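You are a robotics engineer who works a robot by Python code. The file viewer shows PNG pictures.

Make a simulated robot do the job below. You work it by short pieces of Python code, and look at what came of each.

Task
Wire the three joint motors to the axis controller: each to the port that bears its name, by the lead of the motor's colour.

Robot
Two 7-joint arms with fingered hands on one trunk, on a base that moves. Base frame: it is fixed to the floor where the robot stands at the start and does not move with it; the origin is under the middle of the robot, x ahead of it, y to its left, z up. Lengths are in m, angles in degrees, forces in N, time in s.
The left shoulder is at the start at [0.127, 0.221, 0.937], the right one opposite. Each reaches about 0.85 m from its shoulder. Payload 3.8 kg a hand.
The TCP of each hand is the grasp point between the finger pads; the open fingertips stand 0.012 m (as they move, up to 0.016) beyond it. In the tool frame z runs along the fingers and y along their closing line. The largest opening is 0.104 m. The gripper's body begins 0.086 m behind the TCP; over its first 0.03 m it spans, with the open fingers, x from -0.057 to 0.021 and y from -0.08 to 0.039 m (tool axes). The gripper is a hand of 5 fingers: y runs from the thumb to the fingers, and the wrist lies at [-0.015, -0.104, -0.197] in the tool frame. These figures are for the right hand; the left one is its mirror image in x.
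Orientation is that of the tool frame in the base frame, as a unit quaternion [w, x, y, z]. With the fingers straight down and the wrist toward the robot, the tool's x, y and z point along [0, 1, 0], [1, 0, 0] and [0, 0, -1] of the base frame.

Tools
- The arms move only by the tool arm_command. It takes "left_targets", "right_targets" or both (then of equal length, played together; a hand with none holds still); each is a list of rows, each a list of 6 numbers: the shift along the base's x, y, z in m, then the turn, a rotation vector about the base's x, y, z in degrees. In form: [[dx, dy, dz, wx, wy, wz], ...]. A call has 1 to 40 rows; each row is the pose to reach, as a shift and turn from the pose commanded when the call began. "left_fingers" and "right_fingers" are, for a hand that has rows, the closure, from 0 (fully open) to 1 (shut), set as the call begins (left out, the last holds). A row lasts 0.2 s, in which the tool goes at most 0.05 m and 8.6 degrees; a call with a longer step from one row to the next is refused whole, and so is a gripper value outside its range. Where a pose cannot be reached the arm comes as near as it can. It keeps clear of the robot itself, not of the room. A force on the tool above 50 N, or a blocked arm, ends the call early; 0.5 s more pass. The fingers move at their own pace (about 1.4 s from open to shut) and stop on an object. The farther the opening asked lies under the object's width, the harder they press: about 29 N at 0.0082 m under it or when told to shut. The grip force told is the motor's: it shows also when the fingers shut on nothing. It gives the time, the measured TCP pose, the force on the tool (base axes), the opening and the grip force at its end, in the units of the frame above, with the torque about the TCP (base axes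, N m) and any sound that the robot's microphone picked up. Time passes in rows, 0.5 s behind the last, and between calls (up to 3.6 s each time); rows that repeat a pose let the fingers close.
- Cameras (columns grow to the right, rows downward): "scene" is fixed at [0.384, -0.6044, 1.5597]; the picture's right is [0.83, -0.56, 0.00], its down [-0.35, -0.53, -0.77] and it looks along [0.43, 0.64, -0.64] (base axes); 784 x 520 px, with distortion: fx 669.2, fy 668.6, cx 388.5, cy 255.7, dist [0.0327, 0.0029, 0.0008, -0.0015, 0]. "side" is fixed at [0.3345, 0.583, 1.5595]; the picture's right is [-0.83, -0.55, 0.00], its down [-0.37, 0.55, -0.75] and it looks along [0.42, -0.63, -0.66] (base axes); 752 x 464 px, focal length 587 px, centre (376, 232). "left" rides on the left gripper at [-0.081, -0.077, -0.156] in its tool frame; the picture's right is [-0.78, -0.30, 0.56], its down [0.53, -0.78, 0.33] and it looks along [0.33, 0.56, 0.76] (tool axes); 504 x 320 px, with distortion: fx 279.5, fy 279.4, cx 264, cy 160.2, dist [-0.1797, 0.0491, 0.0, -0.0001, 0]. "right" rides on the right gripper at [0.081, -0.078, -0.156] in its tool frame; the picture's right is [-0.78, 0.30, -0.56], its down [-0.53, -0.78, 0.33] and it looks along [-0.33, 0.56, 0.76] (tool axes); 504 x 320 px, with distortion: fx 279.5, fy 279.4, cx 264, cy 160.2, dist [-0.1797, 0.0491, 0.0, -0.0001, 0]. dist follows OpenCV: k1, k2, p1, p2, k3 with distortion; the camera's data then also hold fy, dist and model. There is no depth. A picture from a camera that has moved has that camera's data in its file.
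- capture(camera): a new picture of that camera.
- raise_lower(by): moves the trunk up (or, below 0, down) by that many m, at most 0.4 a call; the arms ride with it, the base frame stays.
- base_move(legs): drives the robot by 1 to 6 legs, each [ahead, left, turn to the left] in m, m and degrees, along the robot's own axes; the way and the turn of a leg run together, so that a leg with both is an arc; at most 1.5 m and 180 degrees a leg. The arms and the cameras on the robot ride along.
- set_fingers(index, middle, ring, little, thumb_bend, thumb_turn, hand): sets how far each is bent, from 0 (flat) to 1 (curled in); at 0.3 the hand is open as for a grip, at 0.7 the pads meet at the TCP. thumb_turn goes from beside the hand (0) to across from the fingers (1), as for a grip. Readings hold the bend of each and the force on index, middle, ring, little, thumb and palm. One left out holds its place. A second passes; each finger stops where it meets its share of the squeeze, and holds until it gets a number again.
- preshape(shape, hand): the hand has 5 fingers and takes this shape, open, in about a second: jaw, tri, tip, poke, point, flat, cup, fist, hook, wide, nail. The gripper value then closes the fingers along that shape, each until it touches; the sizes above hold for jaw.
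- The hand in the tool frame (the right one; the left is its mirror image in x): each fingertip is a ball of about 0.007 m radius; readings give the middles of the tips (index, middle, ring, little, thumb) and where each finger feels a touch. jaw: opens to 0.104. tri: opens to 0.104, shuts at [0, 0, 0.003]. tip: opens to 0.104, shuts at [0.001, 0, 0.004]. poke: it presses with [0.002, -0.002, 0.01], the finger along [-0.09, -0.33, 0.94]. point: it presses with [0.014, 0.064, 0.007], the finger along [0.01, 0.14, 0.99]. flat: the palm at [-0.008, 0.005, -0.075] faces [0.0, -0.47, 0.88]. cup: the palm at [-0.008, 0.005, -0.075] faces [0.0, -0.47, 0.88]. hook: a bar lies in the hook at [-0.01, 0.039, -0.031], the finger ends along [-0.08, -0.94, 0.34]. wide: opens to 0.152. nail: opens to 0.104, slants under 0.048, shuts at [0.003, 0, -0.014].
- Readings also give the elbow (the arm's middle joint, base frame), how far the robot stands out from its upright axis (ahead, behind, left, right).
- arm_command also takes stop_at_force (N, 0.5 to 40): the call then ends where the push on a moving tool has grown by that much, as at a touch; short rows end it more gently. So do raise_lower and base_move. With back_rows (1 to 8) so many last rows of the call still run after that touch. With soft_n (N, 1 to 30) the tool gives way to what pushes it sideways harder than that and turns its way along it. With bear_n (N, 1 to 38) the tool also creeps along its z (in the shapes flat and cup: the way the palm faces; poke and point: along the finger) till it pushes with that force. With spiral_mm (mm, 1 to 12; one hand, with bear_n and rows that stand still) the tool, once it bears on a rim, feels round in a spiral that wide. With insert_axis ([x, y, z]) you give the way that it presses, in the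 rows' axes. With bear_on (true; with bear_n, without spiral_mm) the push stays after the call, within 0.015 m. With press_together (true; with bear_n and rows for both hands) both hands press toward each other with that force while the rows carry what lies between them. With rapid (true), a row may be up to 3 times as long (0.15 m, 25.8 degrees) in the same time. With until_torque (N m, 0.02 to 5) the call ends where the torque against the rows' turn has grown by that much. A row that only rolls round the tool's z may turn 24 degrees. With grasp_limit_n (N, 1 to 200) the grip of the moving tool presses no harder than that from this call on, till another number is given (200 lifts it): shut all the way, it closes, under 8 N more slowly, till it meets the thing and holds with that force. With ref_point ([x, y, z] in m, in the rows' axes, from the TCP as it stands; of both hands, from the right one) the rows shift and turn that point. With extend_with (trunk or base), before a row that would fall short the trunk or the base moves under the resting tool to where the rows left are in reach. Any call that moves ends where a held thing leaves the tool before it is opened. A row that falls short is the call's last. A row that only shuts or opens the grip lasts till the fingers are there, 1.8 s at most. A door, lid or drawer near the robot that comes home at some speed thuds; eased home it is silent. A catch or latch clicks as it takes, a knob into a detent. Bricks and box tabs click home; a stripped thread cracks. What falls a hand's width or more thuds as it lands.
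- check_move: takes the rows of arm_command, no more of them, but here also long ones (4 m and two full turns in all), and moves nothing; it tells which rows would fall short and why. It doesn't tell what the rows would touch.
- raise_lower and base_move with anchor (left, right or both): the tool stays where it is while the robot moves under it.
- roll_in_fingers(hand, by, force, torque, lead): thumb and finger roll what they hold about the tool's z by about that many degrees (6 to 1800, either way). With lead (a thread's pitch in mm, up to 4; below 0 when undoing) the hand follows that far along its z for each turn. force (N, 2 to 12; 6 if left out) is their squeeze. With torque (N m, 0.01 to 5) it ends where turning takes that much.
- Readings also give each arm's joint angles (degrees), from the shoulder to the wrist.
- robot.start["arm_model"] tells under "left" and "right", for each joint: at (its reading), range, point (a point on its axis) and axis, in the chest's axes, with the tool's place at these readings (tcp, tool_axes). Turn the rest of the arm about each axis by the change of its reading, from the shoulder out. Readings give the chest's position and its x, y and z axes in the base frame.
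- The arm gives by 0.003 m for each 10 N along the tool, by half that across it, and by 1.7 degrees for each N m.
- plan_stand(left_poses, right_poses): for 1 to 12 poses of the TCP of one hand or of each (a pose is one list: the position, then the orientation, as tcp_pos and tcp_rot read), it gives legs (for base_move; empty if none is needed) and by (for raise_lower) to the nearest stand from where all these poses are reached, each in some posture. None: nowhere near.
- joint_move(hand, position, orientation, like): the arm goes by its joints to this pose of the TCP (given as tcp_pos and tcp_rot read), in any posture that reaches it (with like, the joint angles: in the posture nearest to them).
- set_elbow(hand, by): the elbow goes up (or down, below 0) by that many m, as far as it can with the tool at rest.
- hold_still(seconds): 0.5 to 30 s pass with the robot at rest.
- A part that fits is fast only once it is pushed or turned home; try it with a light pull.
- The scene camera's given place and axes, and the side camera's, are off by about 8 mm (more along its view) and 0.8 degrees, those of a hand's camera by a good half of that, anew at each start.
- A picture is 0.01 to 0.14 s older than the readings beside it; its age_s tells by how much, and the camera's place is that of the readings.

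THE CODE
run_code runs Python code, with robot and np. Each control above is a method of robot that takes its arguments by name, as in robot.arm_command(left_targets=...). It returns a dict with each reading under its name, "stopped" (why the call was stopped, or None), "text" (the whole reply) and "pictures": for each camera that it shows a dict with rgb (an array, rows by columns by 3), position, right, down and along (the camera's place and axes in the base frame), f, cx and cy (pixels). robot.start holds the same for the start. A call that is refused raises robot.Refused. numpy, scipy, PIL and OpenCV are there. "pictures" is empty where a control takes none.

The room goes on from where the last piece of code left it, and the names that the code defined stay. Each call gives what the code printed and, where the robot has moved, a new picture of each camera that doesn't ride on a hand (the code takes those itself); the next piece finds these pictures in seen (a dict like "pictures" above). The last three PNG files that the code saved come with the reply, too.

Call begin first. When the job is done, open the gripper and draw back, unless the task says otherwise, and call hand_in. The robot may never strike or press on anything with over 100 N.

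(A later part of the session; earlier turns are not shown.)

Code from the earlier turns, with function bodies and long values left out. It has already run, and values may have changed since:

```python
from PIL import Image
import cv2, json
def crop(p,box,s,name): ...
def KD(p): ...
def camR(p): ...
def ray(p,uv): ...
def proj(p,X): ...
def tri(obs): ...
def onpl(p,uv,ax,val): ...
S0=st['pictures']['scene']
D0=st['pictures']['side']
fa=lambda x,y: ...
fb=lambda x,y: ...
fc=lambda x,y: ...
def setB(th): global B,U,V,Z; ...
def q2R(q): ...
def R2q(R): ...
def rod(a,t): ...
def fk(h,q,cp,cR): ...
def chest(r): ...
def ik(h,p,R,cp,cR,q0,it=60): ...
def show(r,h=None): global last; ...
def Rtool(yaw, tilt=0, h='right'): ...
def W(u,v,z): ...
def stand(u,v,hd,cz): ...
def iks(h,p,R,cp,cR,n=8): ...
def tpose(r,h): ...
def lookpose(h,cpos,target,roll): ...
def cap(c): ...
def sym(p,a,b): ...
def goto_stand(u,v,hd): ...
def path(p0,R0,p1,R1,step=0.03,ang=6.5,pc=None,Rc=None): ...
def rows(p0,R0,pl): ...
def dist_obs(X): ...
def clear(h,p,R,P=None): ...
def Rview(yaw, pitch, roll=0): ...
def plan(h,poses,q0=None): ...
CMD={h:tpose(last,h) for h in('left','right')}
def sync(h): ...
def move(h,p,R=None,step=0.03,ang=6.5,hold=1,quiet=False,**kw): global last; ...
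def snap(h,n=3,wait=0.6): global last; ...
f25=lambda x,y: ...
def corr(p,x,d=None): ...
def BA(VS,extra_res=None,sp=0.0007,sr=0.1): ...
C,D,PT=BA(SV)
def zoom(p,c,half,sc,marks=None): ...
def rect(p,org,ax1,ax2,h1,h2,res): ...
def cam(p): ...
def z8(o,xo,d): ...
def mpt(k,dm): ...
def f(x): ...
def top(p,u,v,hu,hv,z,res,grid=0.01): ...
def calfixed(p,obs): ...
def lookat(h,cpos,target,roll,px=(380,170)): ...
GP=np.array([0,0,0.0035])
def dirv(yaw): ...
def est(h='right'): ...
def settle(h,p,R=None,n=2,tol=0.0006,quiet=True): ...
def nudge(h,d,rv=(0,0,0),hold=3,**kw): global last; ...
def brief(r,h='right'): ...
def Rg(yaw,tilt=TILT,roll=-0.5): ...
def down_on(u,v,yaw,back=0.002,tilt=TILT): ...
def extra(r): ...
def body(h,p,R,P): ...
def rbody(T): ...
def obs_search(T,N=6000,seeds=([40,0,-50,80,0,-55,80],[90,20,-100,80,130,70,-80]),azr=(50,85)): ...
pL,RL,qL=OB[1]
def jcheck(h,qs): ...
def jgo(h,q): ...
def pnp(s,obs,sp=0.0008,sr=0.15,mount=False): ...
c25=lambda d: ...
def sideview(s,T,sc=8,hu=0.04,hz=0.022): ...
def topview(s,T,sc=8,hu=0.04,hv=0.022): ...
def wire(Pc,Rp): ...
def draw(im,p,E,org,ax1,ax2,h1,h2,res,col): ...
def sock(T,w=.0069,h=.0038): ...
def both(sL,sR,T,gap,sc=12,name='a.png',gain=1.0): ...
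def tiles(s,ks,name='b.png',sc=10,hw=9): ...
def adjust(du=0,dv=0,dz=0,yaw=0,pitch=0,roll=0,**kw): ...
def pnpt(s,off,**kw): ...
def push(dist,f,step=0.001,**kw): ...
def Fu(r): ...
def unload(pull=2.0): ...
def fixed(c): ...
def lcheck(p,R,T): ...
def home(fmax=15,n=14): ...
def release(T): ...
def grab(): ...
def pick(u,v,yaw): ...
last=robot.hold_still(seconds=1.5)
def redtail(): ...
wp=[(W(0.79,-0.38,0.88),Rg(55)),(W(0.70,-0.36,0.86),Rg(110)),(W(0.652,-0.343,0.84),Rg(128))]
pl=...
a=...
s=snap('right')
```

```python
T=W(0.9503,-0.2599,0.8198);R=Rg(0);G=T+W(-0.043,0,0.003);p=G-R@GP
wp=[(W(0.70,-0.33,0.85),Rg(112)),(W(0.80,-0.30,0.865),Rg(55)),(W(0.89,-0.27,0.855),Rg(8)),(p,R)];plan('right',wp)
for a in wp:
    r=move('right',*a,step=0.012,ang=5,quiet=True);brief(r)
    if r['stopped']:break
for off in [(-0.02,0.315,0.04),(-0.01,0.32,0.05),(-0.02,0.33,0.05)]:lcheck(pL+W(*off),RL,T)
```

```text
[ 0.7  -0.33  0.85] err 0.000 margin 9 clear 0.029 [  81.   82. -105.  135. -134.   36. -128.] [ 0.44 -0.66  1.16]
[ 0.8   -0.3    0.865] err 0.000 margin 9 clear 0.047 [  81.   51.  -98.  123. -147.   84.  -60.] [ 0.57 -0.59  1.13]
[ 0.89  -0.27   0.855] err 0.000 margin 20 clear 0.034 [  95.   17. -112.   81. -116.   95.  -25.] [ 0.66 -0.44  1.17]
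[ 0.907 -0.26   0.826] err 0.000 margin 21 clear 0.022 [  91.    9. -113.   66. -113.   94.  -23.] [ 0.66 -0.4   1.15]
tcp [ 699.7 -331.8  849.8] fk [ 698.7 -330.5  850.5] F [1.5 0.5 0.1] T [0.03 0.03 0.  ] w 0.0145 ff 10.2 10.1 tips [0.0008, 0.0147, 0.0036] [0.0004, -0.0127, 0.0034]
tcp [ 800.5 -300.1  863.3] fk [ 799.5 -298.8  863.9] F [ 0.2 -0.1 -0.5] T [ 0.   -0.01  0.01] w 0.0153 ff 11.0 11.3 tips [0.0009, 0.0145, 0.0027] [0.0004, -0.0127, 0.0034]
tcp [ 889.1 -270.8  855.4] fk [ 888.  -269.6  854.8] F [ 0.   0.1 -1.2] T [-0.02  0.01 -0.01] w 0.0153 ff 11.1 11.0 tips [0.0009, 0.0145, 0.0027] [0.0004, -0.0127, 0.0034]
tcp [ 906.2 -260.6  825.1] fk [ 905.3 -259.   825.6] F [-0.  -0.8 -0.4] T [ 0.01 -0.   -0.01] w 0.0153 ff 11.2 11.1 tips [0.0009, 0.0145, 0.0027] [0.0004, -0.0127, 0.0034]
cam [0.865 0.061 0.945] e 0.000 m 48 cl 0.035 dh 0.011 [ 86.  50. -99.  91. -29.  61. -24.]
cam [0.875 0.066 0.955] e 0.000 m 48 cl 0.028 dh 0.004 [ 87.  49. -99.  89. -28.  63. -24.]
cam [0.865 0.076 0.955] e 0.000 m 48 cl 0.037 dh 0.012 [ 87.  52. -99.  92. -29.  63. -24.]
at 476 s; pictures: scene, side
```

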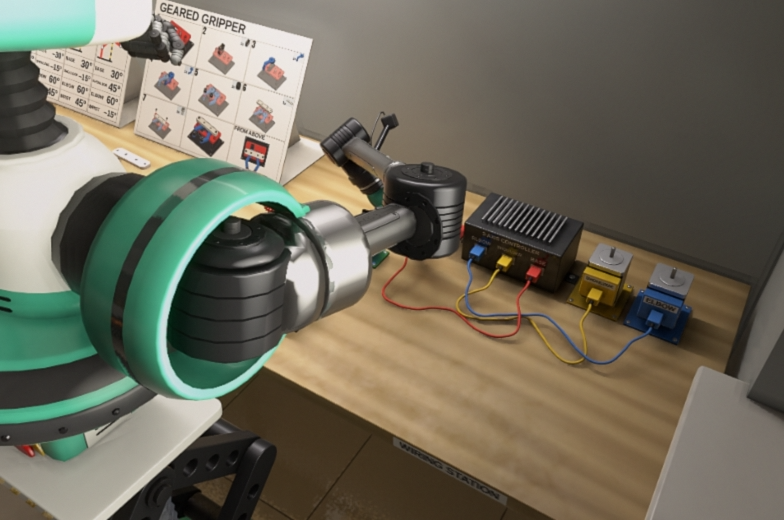

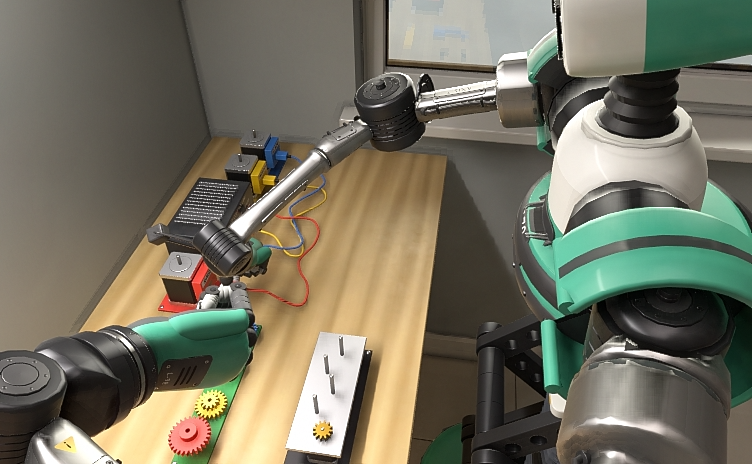

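```python
pO=pL+W(-0.03,0.37,0.04);lcheck(pO,RL,T)
plan('left',[(pO+W(0,0.03,0.04),RL),(pO,RL)])
r=move('left',pO+W(0,0.03,0.04),RL,step=0.025,quiet=True);r=move('left',pO,RL,step=0.008,stop_at_force=5,quiet=True);brief(r,'left')
sL=snap('left');sR=snap('right');brief(last)
both(sL,sR,T,0.018);tiles(sR,['rFL','rFR','shR','cL','g1','rBR'])
```

```text
cam [0.855 0.116 0.945] e 0.000 m 48 cl 0.033 dh 0.051 [ 86.  57. -99.  92. -29.  67. -27.]
[ 0.795 -0.036  0.985] err 0.000 margin 26 clear 0.047 [ 77.  62. -82.  94. -35.  75. -20.] [0.53 0.31 1.14]
[ 0.795 -0.066  0.945] err 0.000 margin 43 clear 0.033 [ 73.  57. -83.  92. -38.  70. -22.] [0.54 0.29 1.12]
tcp [793.2 -66.1 944.7] fk [792.3 -65.6 943.2] F [ 1.2 -0.1  0.5] T [ 0.    0.03 -0.01] w 0.0958 ff 0.0 0.0 tips [-0.0067, -0.0046, -0.0581] [-0.02, 0.0187, -0.0202]
tcp [ 906.1 -259.9  825.7] fk [ 905.4 -258.5  826. ] F [0.3 0.4 0.6] T [-0.02 -0.    0.01] w 0.0166 ff 11.0 10.9 tips [0.0008, 0.014, 0.0029] [0.0002, -0.0132, 0.0016]
at 482 s; pictures: scene, side, a.png, b.png
```

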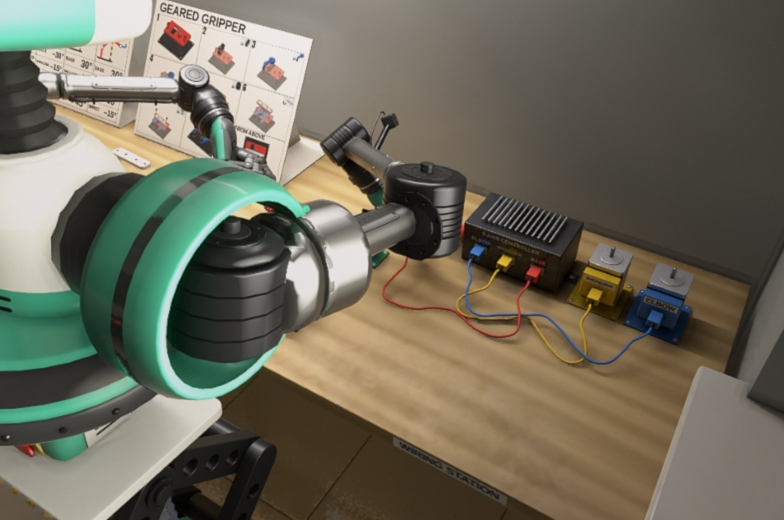

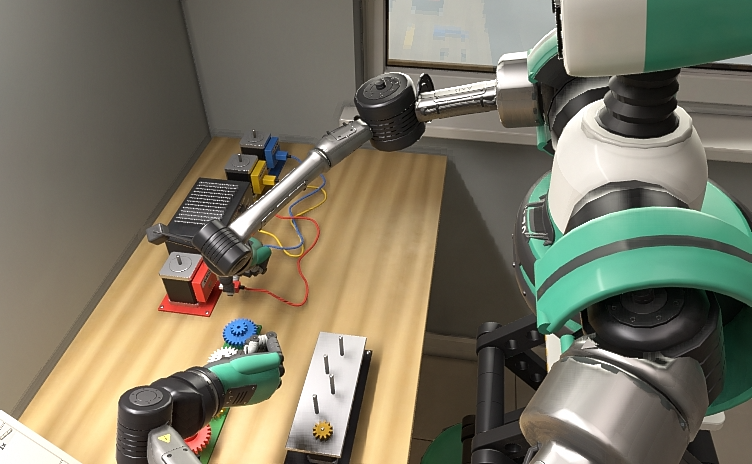

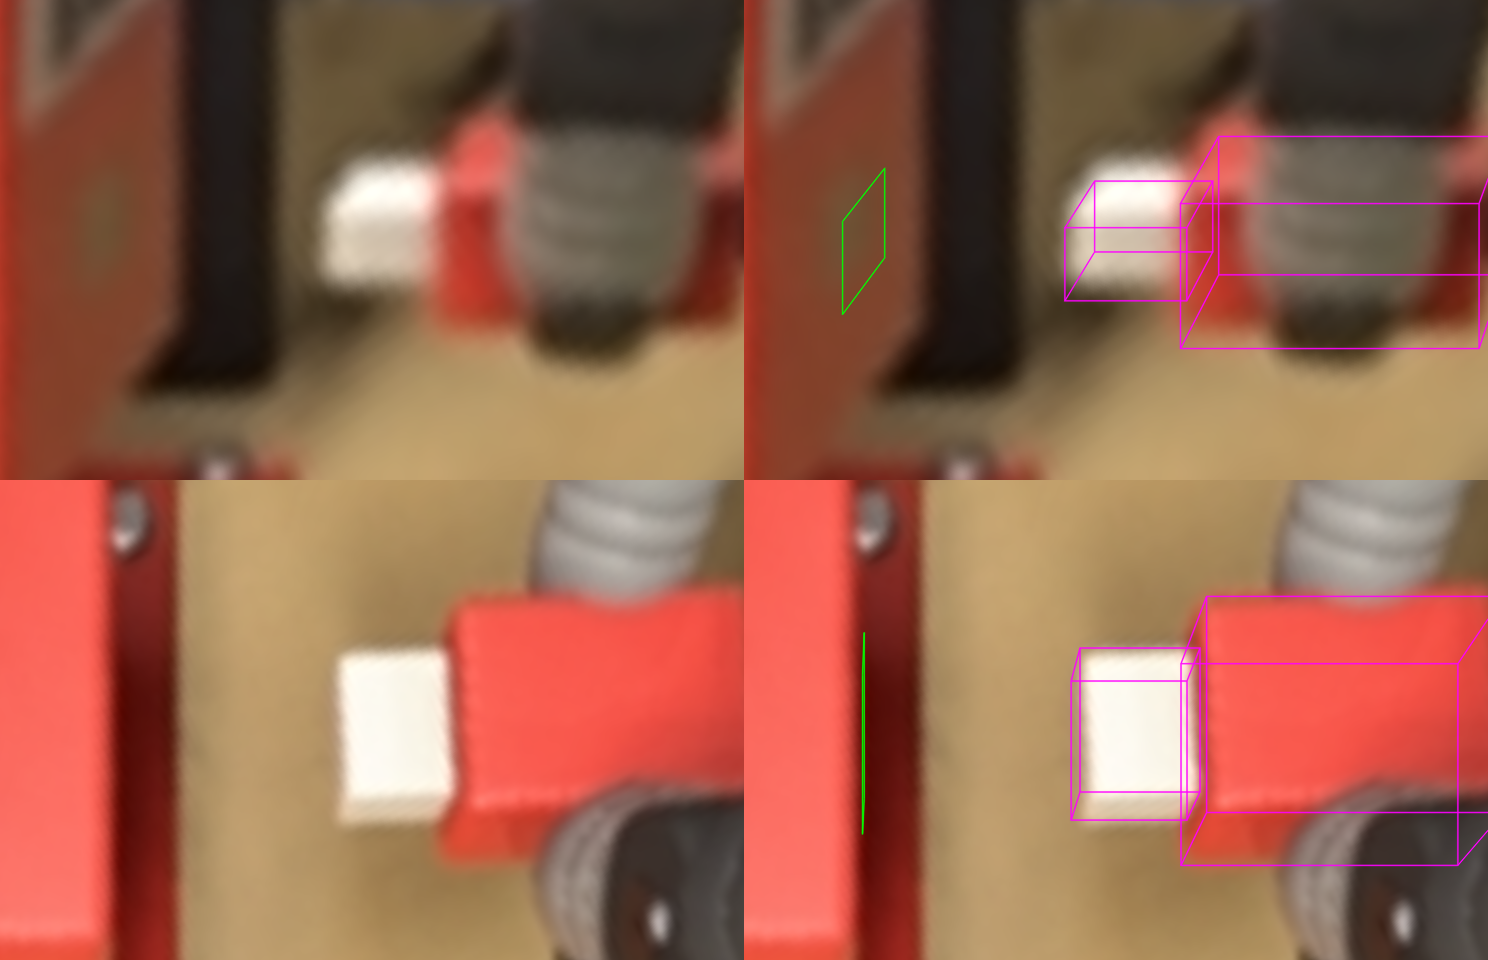

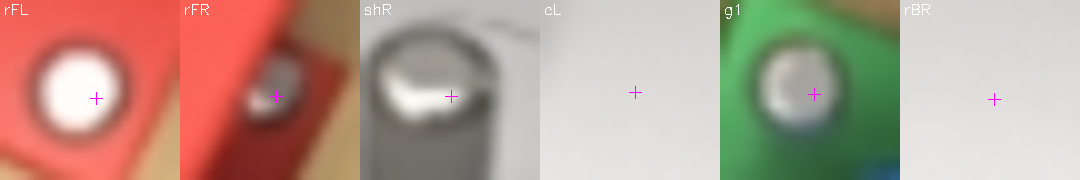

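```python
r=adjust(du=14,dv=-0.4,dz=-0.5,yaw=-2.5,pitch=1.0,stop_at_force=3)
sL=snap('left');sR=snap('right');both(sL,sR,T,0.005,sc=10,name='b.png')
r=push(0.011,3.5)
sL=snap('left');sR=snap('right');brief(last);both(sL,sR,T,-0.003,sc=10)
```

```text
tcp [ 920.7 -259.6  824.7] fk [ 920.4 -257.5  826. ] F [ 1.1 -0.4  0. ] T [0.02 0.   0.01] w 0.0166 ff 11.0 10.9 tips [0.0008, 0.014, 0.0029] [0.0002, -0.0132, 0.0016]
   TEXT ['stopped in row 10 (right hand): force stop']
tcp [ 928.7 -259.4  825.2] fk [ 927.4 -258.5  825.4] F [-1.8 -1.5  0.3] T [0.   0.   0.04] w 0.0167 ff 10.8 11.1 tips [0.0008, 0.014, 0.0029] [0.0006, -0.0127, 0.0026]
   TEXT ['stopped in row 10 (right hand): force stop']
tcp [ 928.7 -259.4  825.1] fk [ 927.4 -258.4  825.4] F [-1.  1. -1.] T [-0.    0.01 -0.03] w 0.0167 ff 10.9 11.0 tips [0.0008, 0.014, 0.0029] [0.0006, -0.0127, 0.0026]
at 489 s; pictures: scene, side, b.png, a.png
```

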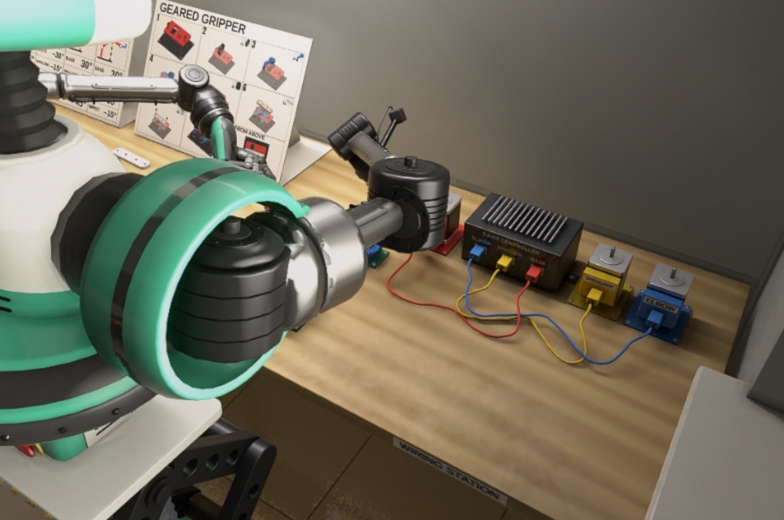

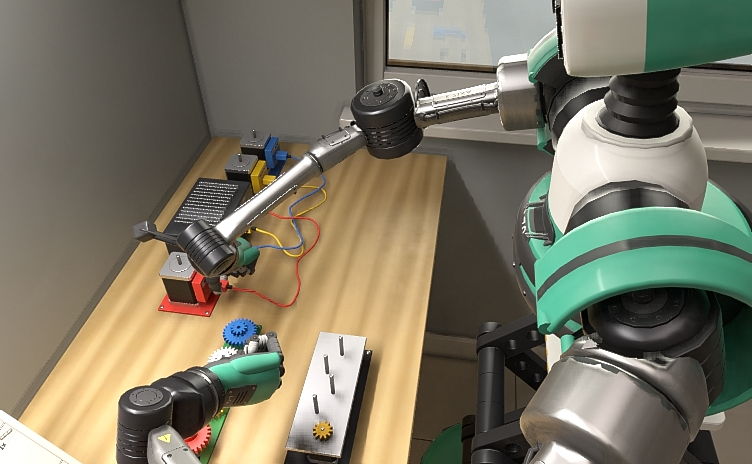

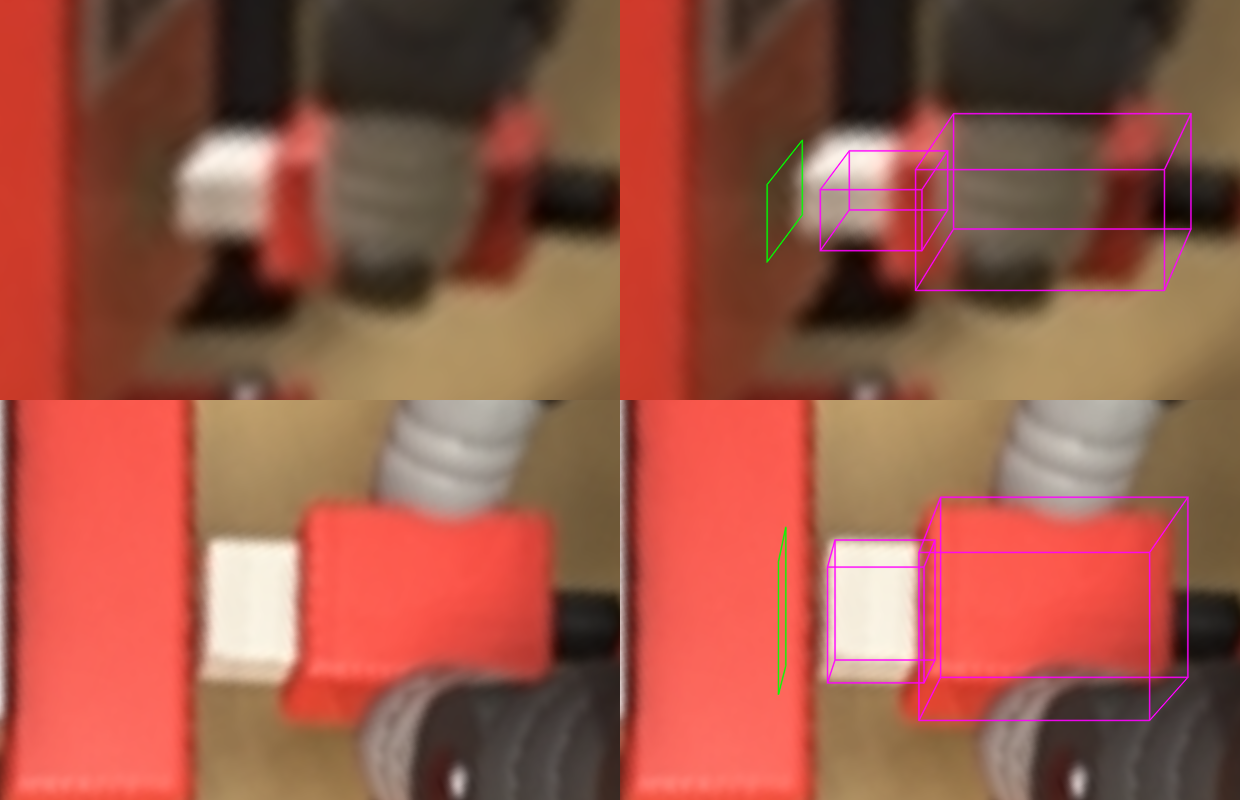

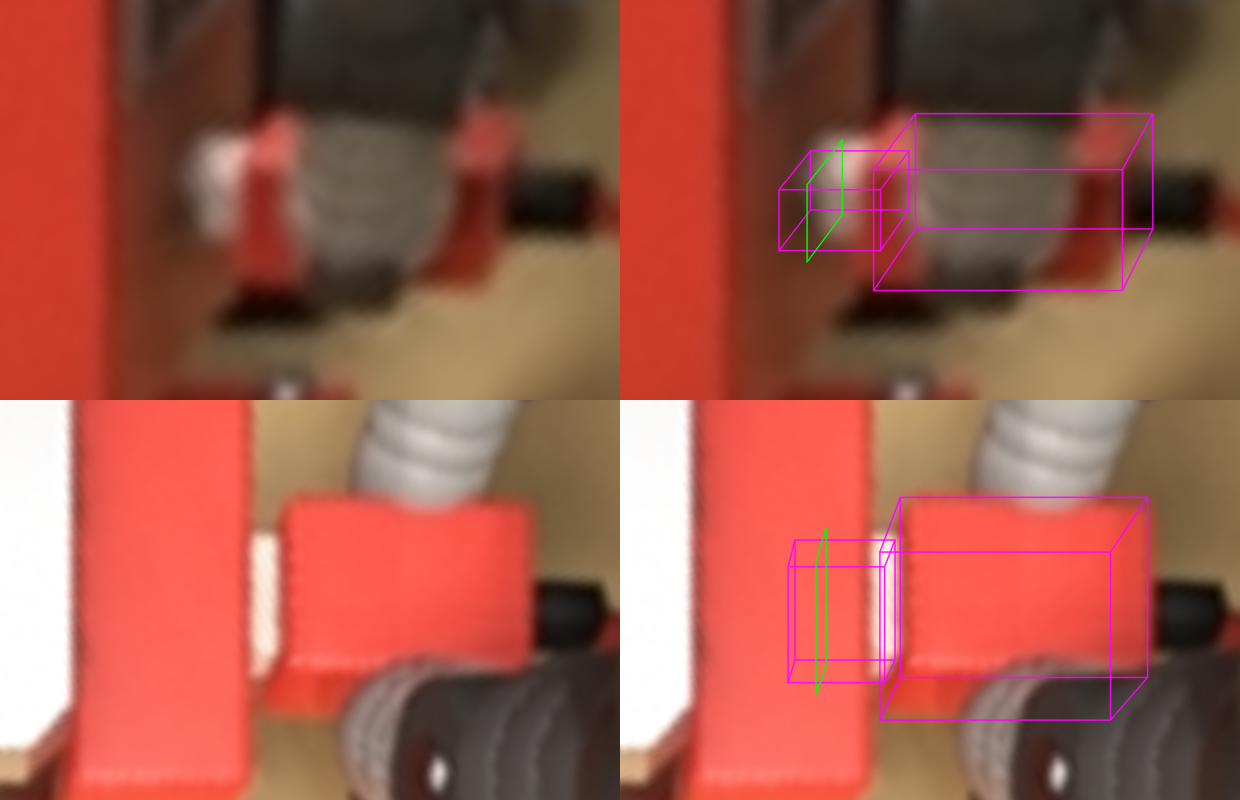

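```python
r=adjust(dz=0.7,dv=-0.4)
r=nudge('right',0.002*U);brief(r)
ok=home();print(ok)
if ok: release(T)
else:
    sL=snap('left');sR=snap('right');brief(last);both(sL,sR,T,-0.010,sc=8,gain=1.3)
```

```text
tcp [ 928.3 -259.7  825.6] fk [ 927.5 -259.   826.3] F [ 0.5 -0.1 -0.8] T [-0.    0.01  0.03] w 0.0164 ff 10.7 11.3 tips [0.0021, 0.0136, 0.0026] [0.0006, -0.0127, 0.0026]
tcp [ 929.6 -259.9  826. ] fk [ 927.9 -258.8  826.1] F [-3.9  0.4 -0.5] T [-0.01  0.03  0.  ] w 0.0164 ff 11.3 11.1 tips [0.001, 0.0141, 0.0036] [0.0, -0.0131, 0.0034]
tcp [ 927.8 -259.4  825.5] fk [ 928.2 -258.8  826.4] F [-2.5  1.3 -0.3] T [0.01 0.   0.01] w 0.014 ff 25.6 26.0 tips [0.001, 0.0141, 0.0036] [0.0015, -0.0126, 0.002]
[ 928.2 -259.7  825.4] [-4.2  0.5 -0.7] 25.6
[ 930.1 -260.3  825.7] [-5.5 -0.   0.4] 25.8
[ 930.8 -259.8  825.5] [-7.7 -0.   1. ] 25.9
[ 932.4 -259.4  825.7] [-10.8   1.2   1.9] 26.1
[ 932.6 -259.5  825.8] [-11.8   0.1   1.1] 26.0
[ 934.5 -260.4  826.3] [-8.9  1.   0.8] 26.0
[ 936.5 -259.3  825.8] [-9.   0.2  1.4] 25.8
   TEXT ['heard: snap']
tcp [ 936.8 -259.4  825.7] fk [ 937.6 -258.9  827.5] F [-10.6   0.4   0.5] T [0.01 0.04 0.  ] w 0.0138 ff 25.9 26.2 tips [0.001, 0.0141, 0.0036] [-0.0002, -0.0117, 0.0022]
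True
-8.5 936.6 | -3.4 935.9 | -2.0 935.5 | -2.1 935.4 | 0.1 934.9 | 3.1 933.7 | 
tcp [ 933.7 -260.3  826.6] fk [ 934.  -259.1  826.4] F [ 2.1  2.5 -0.2] T [-0.04  0.04  0.08] w 0.0133 ff 25.6 27.4 tips [0.0014, 0.0131, 0.0025] [0.0019, -0.013, 0.003]
tcp [ 933.6 -260.7  826.7] fk [ 934.  -259.8  826.5] F [-0.7 -0.   0. ] T [-0.01  0.   -0.01] w 0.0245 ff 0.0 0.1 tips [0.0007, 0.0202, 0.0044] [0.0007, -0.0195, 0.0037]
tcp [ 925.1 -260.2  854.2] fk [ 925.3 -259.9  856. ] F [-0.1  0.3 -0.1] T [ 0.02  0.   -0.04] w 0.0245 ff 0.0 0.0 tips [0.0007, 0.0202, 0.0044] [0.0007, -0.0195, 0.0037]
at 507 s; pictures: scene, side, a.png
```

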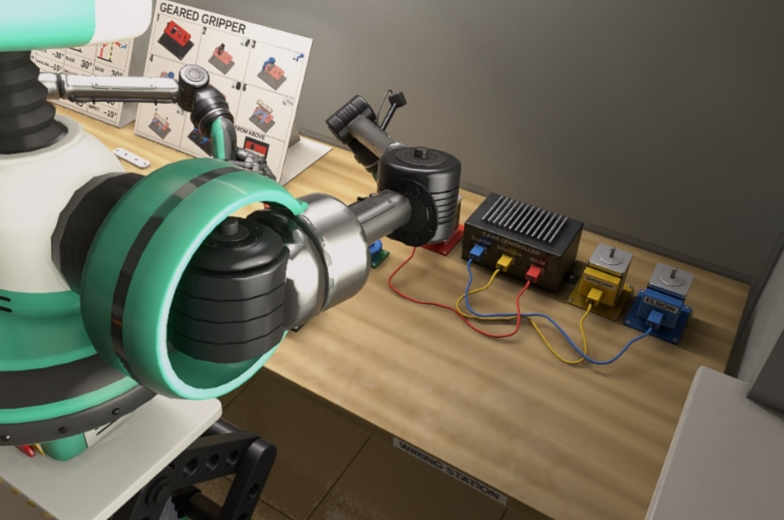

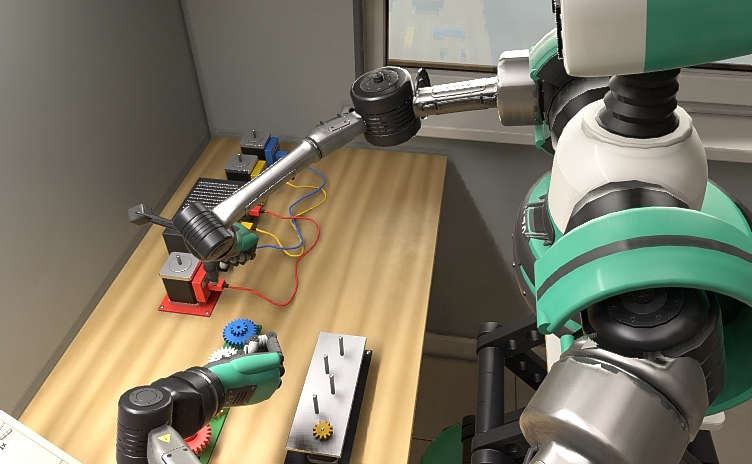

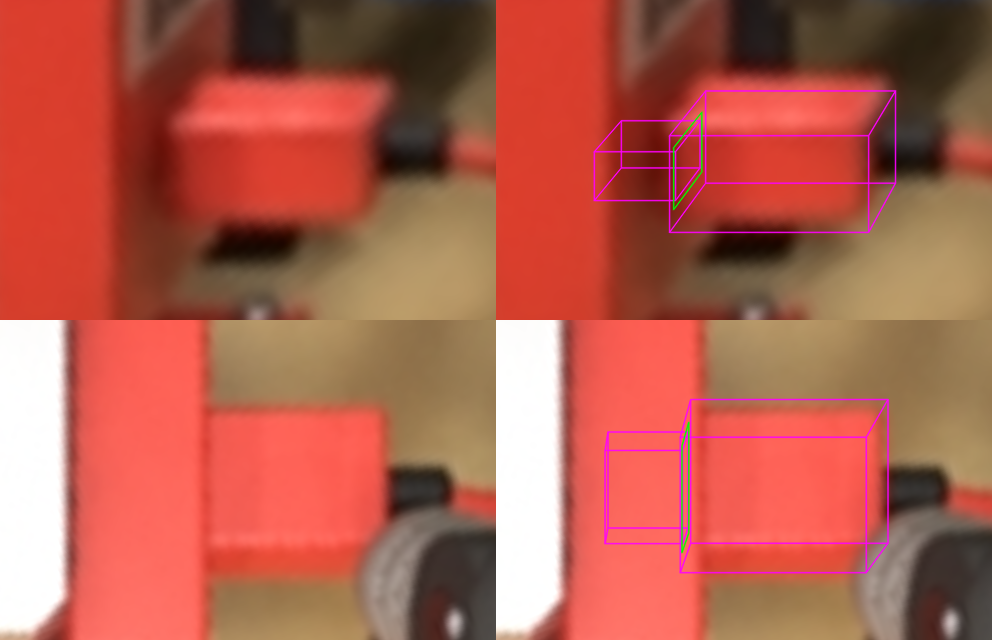

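```python
r=move('left',CMD['left'][0]+W(0,0.02,0.08),RL,step=0.02,quiet=True);r=move('left',W(0.74,0.06,1.16),RL,quiet=True)
r=move('right',CMD['right'][0]+W(-0.03,0.0,0.05),quiet=True)
wp=[(W(0.87,-0.30,0.92),Rg(0,5)),(W(0.87,-0.45,0.92),Rg(0,5)),(W(0.87,-0.63,0.92),Rg(0,5))];plan('right',wp)
ims=[]
for a,ks in zip(wp,(['mB','pE'],['pS','pB'],['mS','mE'])):
    r=move('right',*a,quiet=True);s=snap('right')
    for k in ks:
        im=rect(cam(s),W(0.94,(PT[k]@B)[1],0.8257),-V,-U,0.022,0.032,0.0002).copy()
        for uu in(0.9503,0.926):
            y=int((0.972-uu)/0.0002);cv2.line(im,(0,y),(30,y),(255,0,255),1);cv2.line(im,(190,y),(220,y),(255,0,255),1)
        cv2.putText(im,k,(4,16),0,.6,(255,255,255),1);ims.append(im)
Image.fromarray(np.hstack(ims)).save('a.png')
```

```text
[ 0.87 -0.3   0.92] err 0.000 margin 11 clear 0.051 [ 105.   20. -114.   84.  -99.  101.  -27.] [ 0.66 -0.45  1.22]
[ 0.87 -0.45  0.92] err 0.000 margin 17 clear 0.066 [ 108.   42. -118.   93. -109.   96.  -38.] [ 0.61 -0.56  1.22]
[ 0.87 -0.63  0.92] err 0.000 margin 20 clear 0.066 [ 102.   63. -109.   87. -122.   89.  -60.] [ 0.53 -0.63  1.19]
at 518 s; pictures: scene, side, a.png
```

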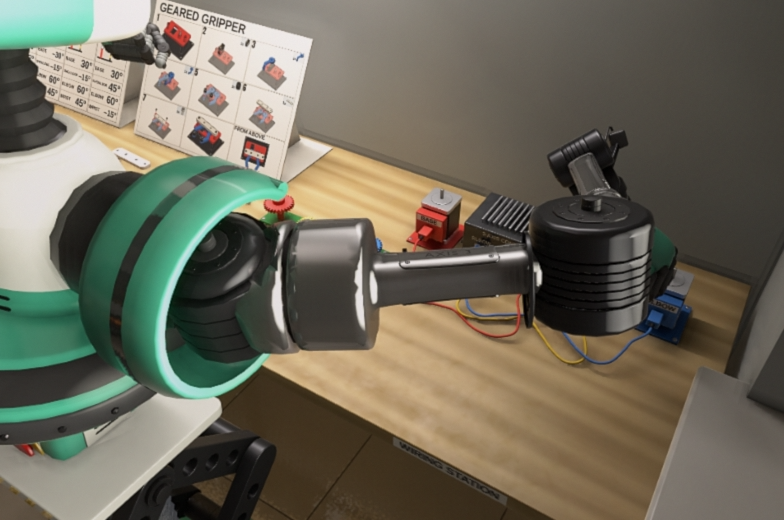

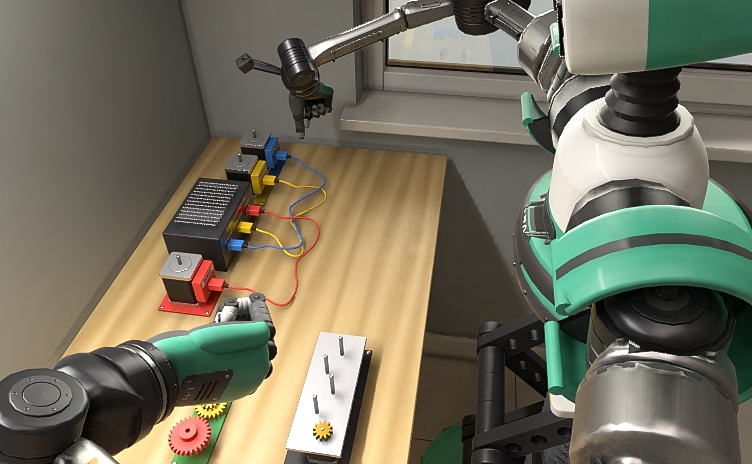

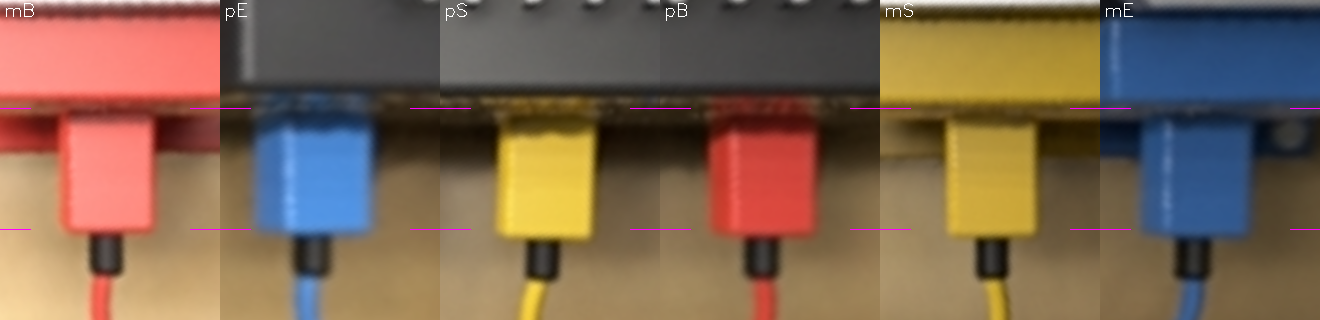

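```python
wp=[(W(0.85,-0.42,1.0),Rg(50,5)),(W(0.84,-0.32,1.03),Rg(90,0))];plan('right',wp)
for a in wp:r=move('right',*a,quiet=True)
show(r,'right')
last=robot.preshape(shape='jaw',hand='right');last=robot.preshape(shape='jaw',hand='left')
r=robot.base_move(legs=[[-0.42,0.03,0]]);show(r);extra(r)
last=robot.hold_still(seconds=3);extra(last)
a=fixed('scene');b=fixed('side')
crop(a,(370,170,710,390),3.5,'a.png')
Image.fromarray(np.vstack([np.hstack([S0['rgb'][:464,:752],a['rgb'][:464,:752]]),np.hstack([D0['rgb'],b['rgb']])])).save('b.png')
```

```text
[ 0.85 -0.42  1.  ] err 0.000 margin 26 clear 0.072 [ 107.   63. -102.  117. -123.   85.  -82.] [ 0.53 -0.62  1.21]
[ 0.84 -0.32  1.03] err 0.000 margin 25 clear 0.083 [ 108.   57.  -97.  119. -115.   73. -114.] [ 0.55 -0.61  1.22]
t 522.2 stopped None
right uvz [ 0.8377 -0.3211  1.0312] F [-0.0911  0.0413  0.3   ] T [ 0.0364 -0.0165 -0.02  ] w 0.0245 g 0.1 ff [0.0, 0.0, 0.0, 0.0, 0.0, 0.1]
   q [123.3, 55.8, -111.3, 119.5, -110.2, 67.9, -111.0] elbow [ 0.5465 -0.6042  1.2557]
t 527.9 stopped None
left uvz [0.3036 0.091  1.1584] F [-1.0844  0.2723  0.    ] T [-0.0174 -0.0141  0.02  ] w 0.0967 g 0.1 ff [0.1, 0.1, 0.0, 0.0, 0.0, 0.0]
   q [91.7, 79.4, -72.0, 100.7, -25.1, 93.7, -5.6] elbow [0.0202 0.3701 1.1827]
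right uvz [ 0.4046 -0.2893  1.0314] F [-0.4309  0.7445  0.1   ] T [-0.0024 -0.0538 -0.04  ] w 0.0966 g 0.1 ff [0.0, 0.0, 0.0, 0.0, 0.1, 0.0]
   q [123.2, 55.8, -111.3, 119.4, -110.2, 67.9, -111.0] elbow [ 0.1176 -0.5754  1.2534]
at 533 s; pictures: scene, side, a.png, b.png
```

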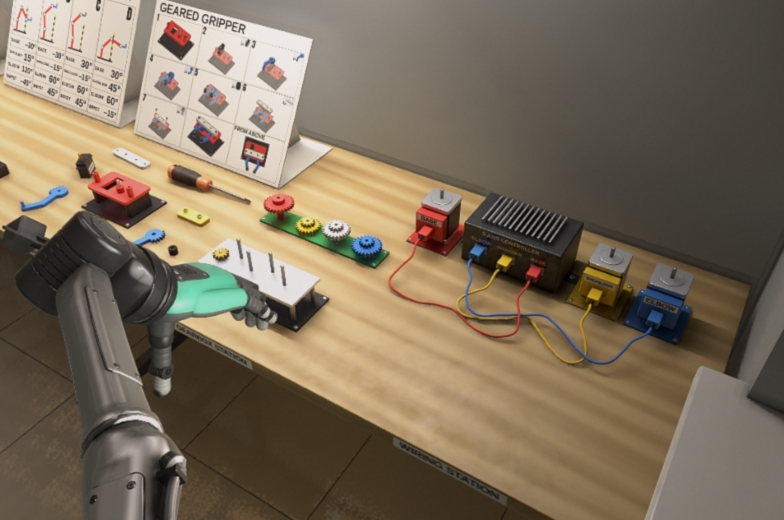

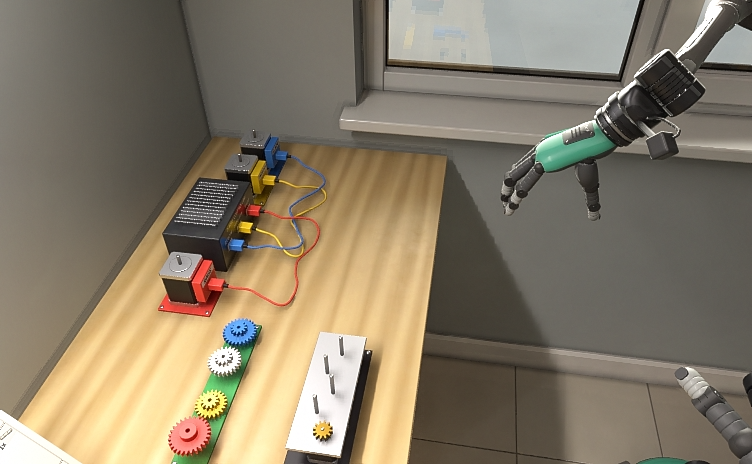

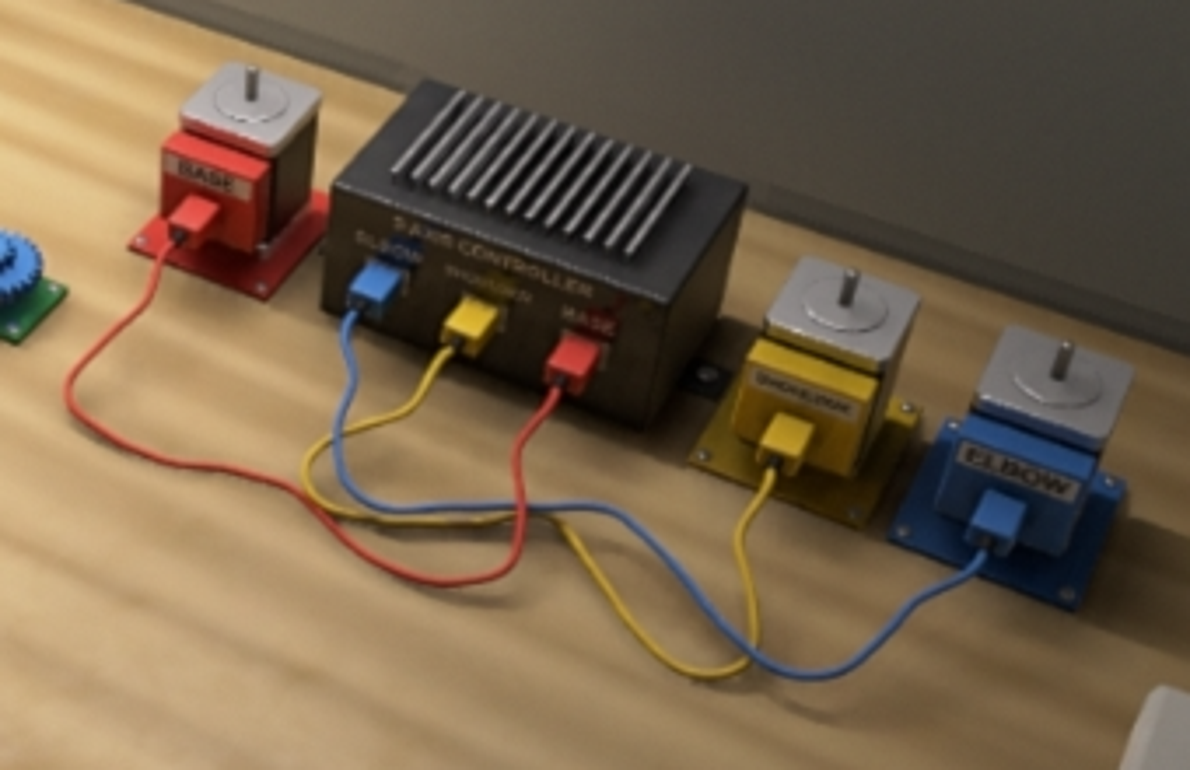

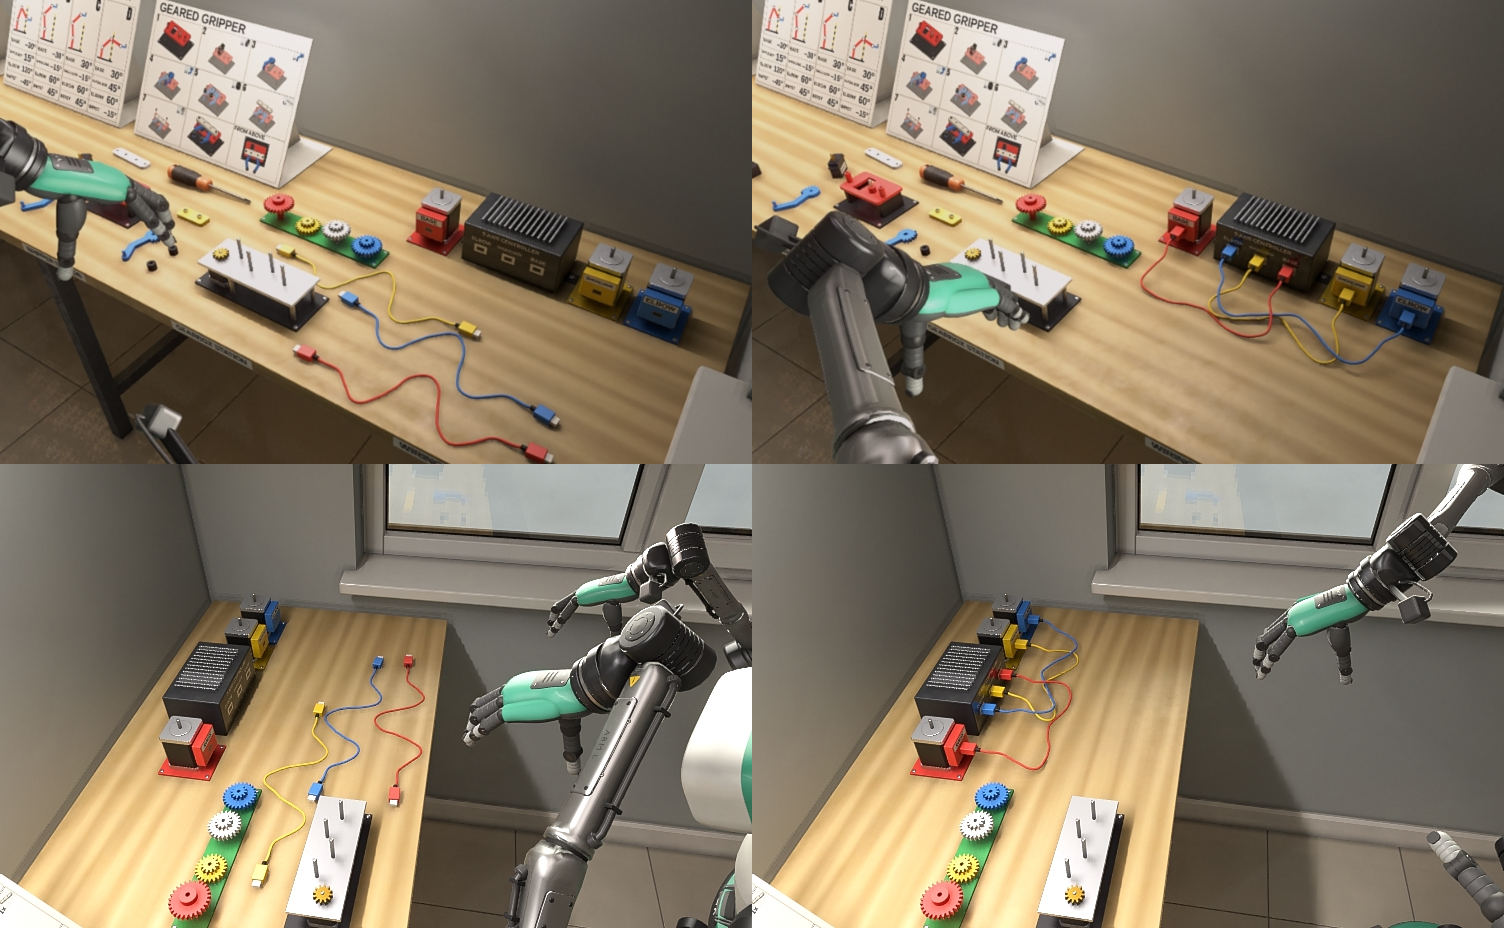

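Request:
hand_in()

```text
Handed in.
```

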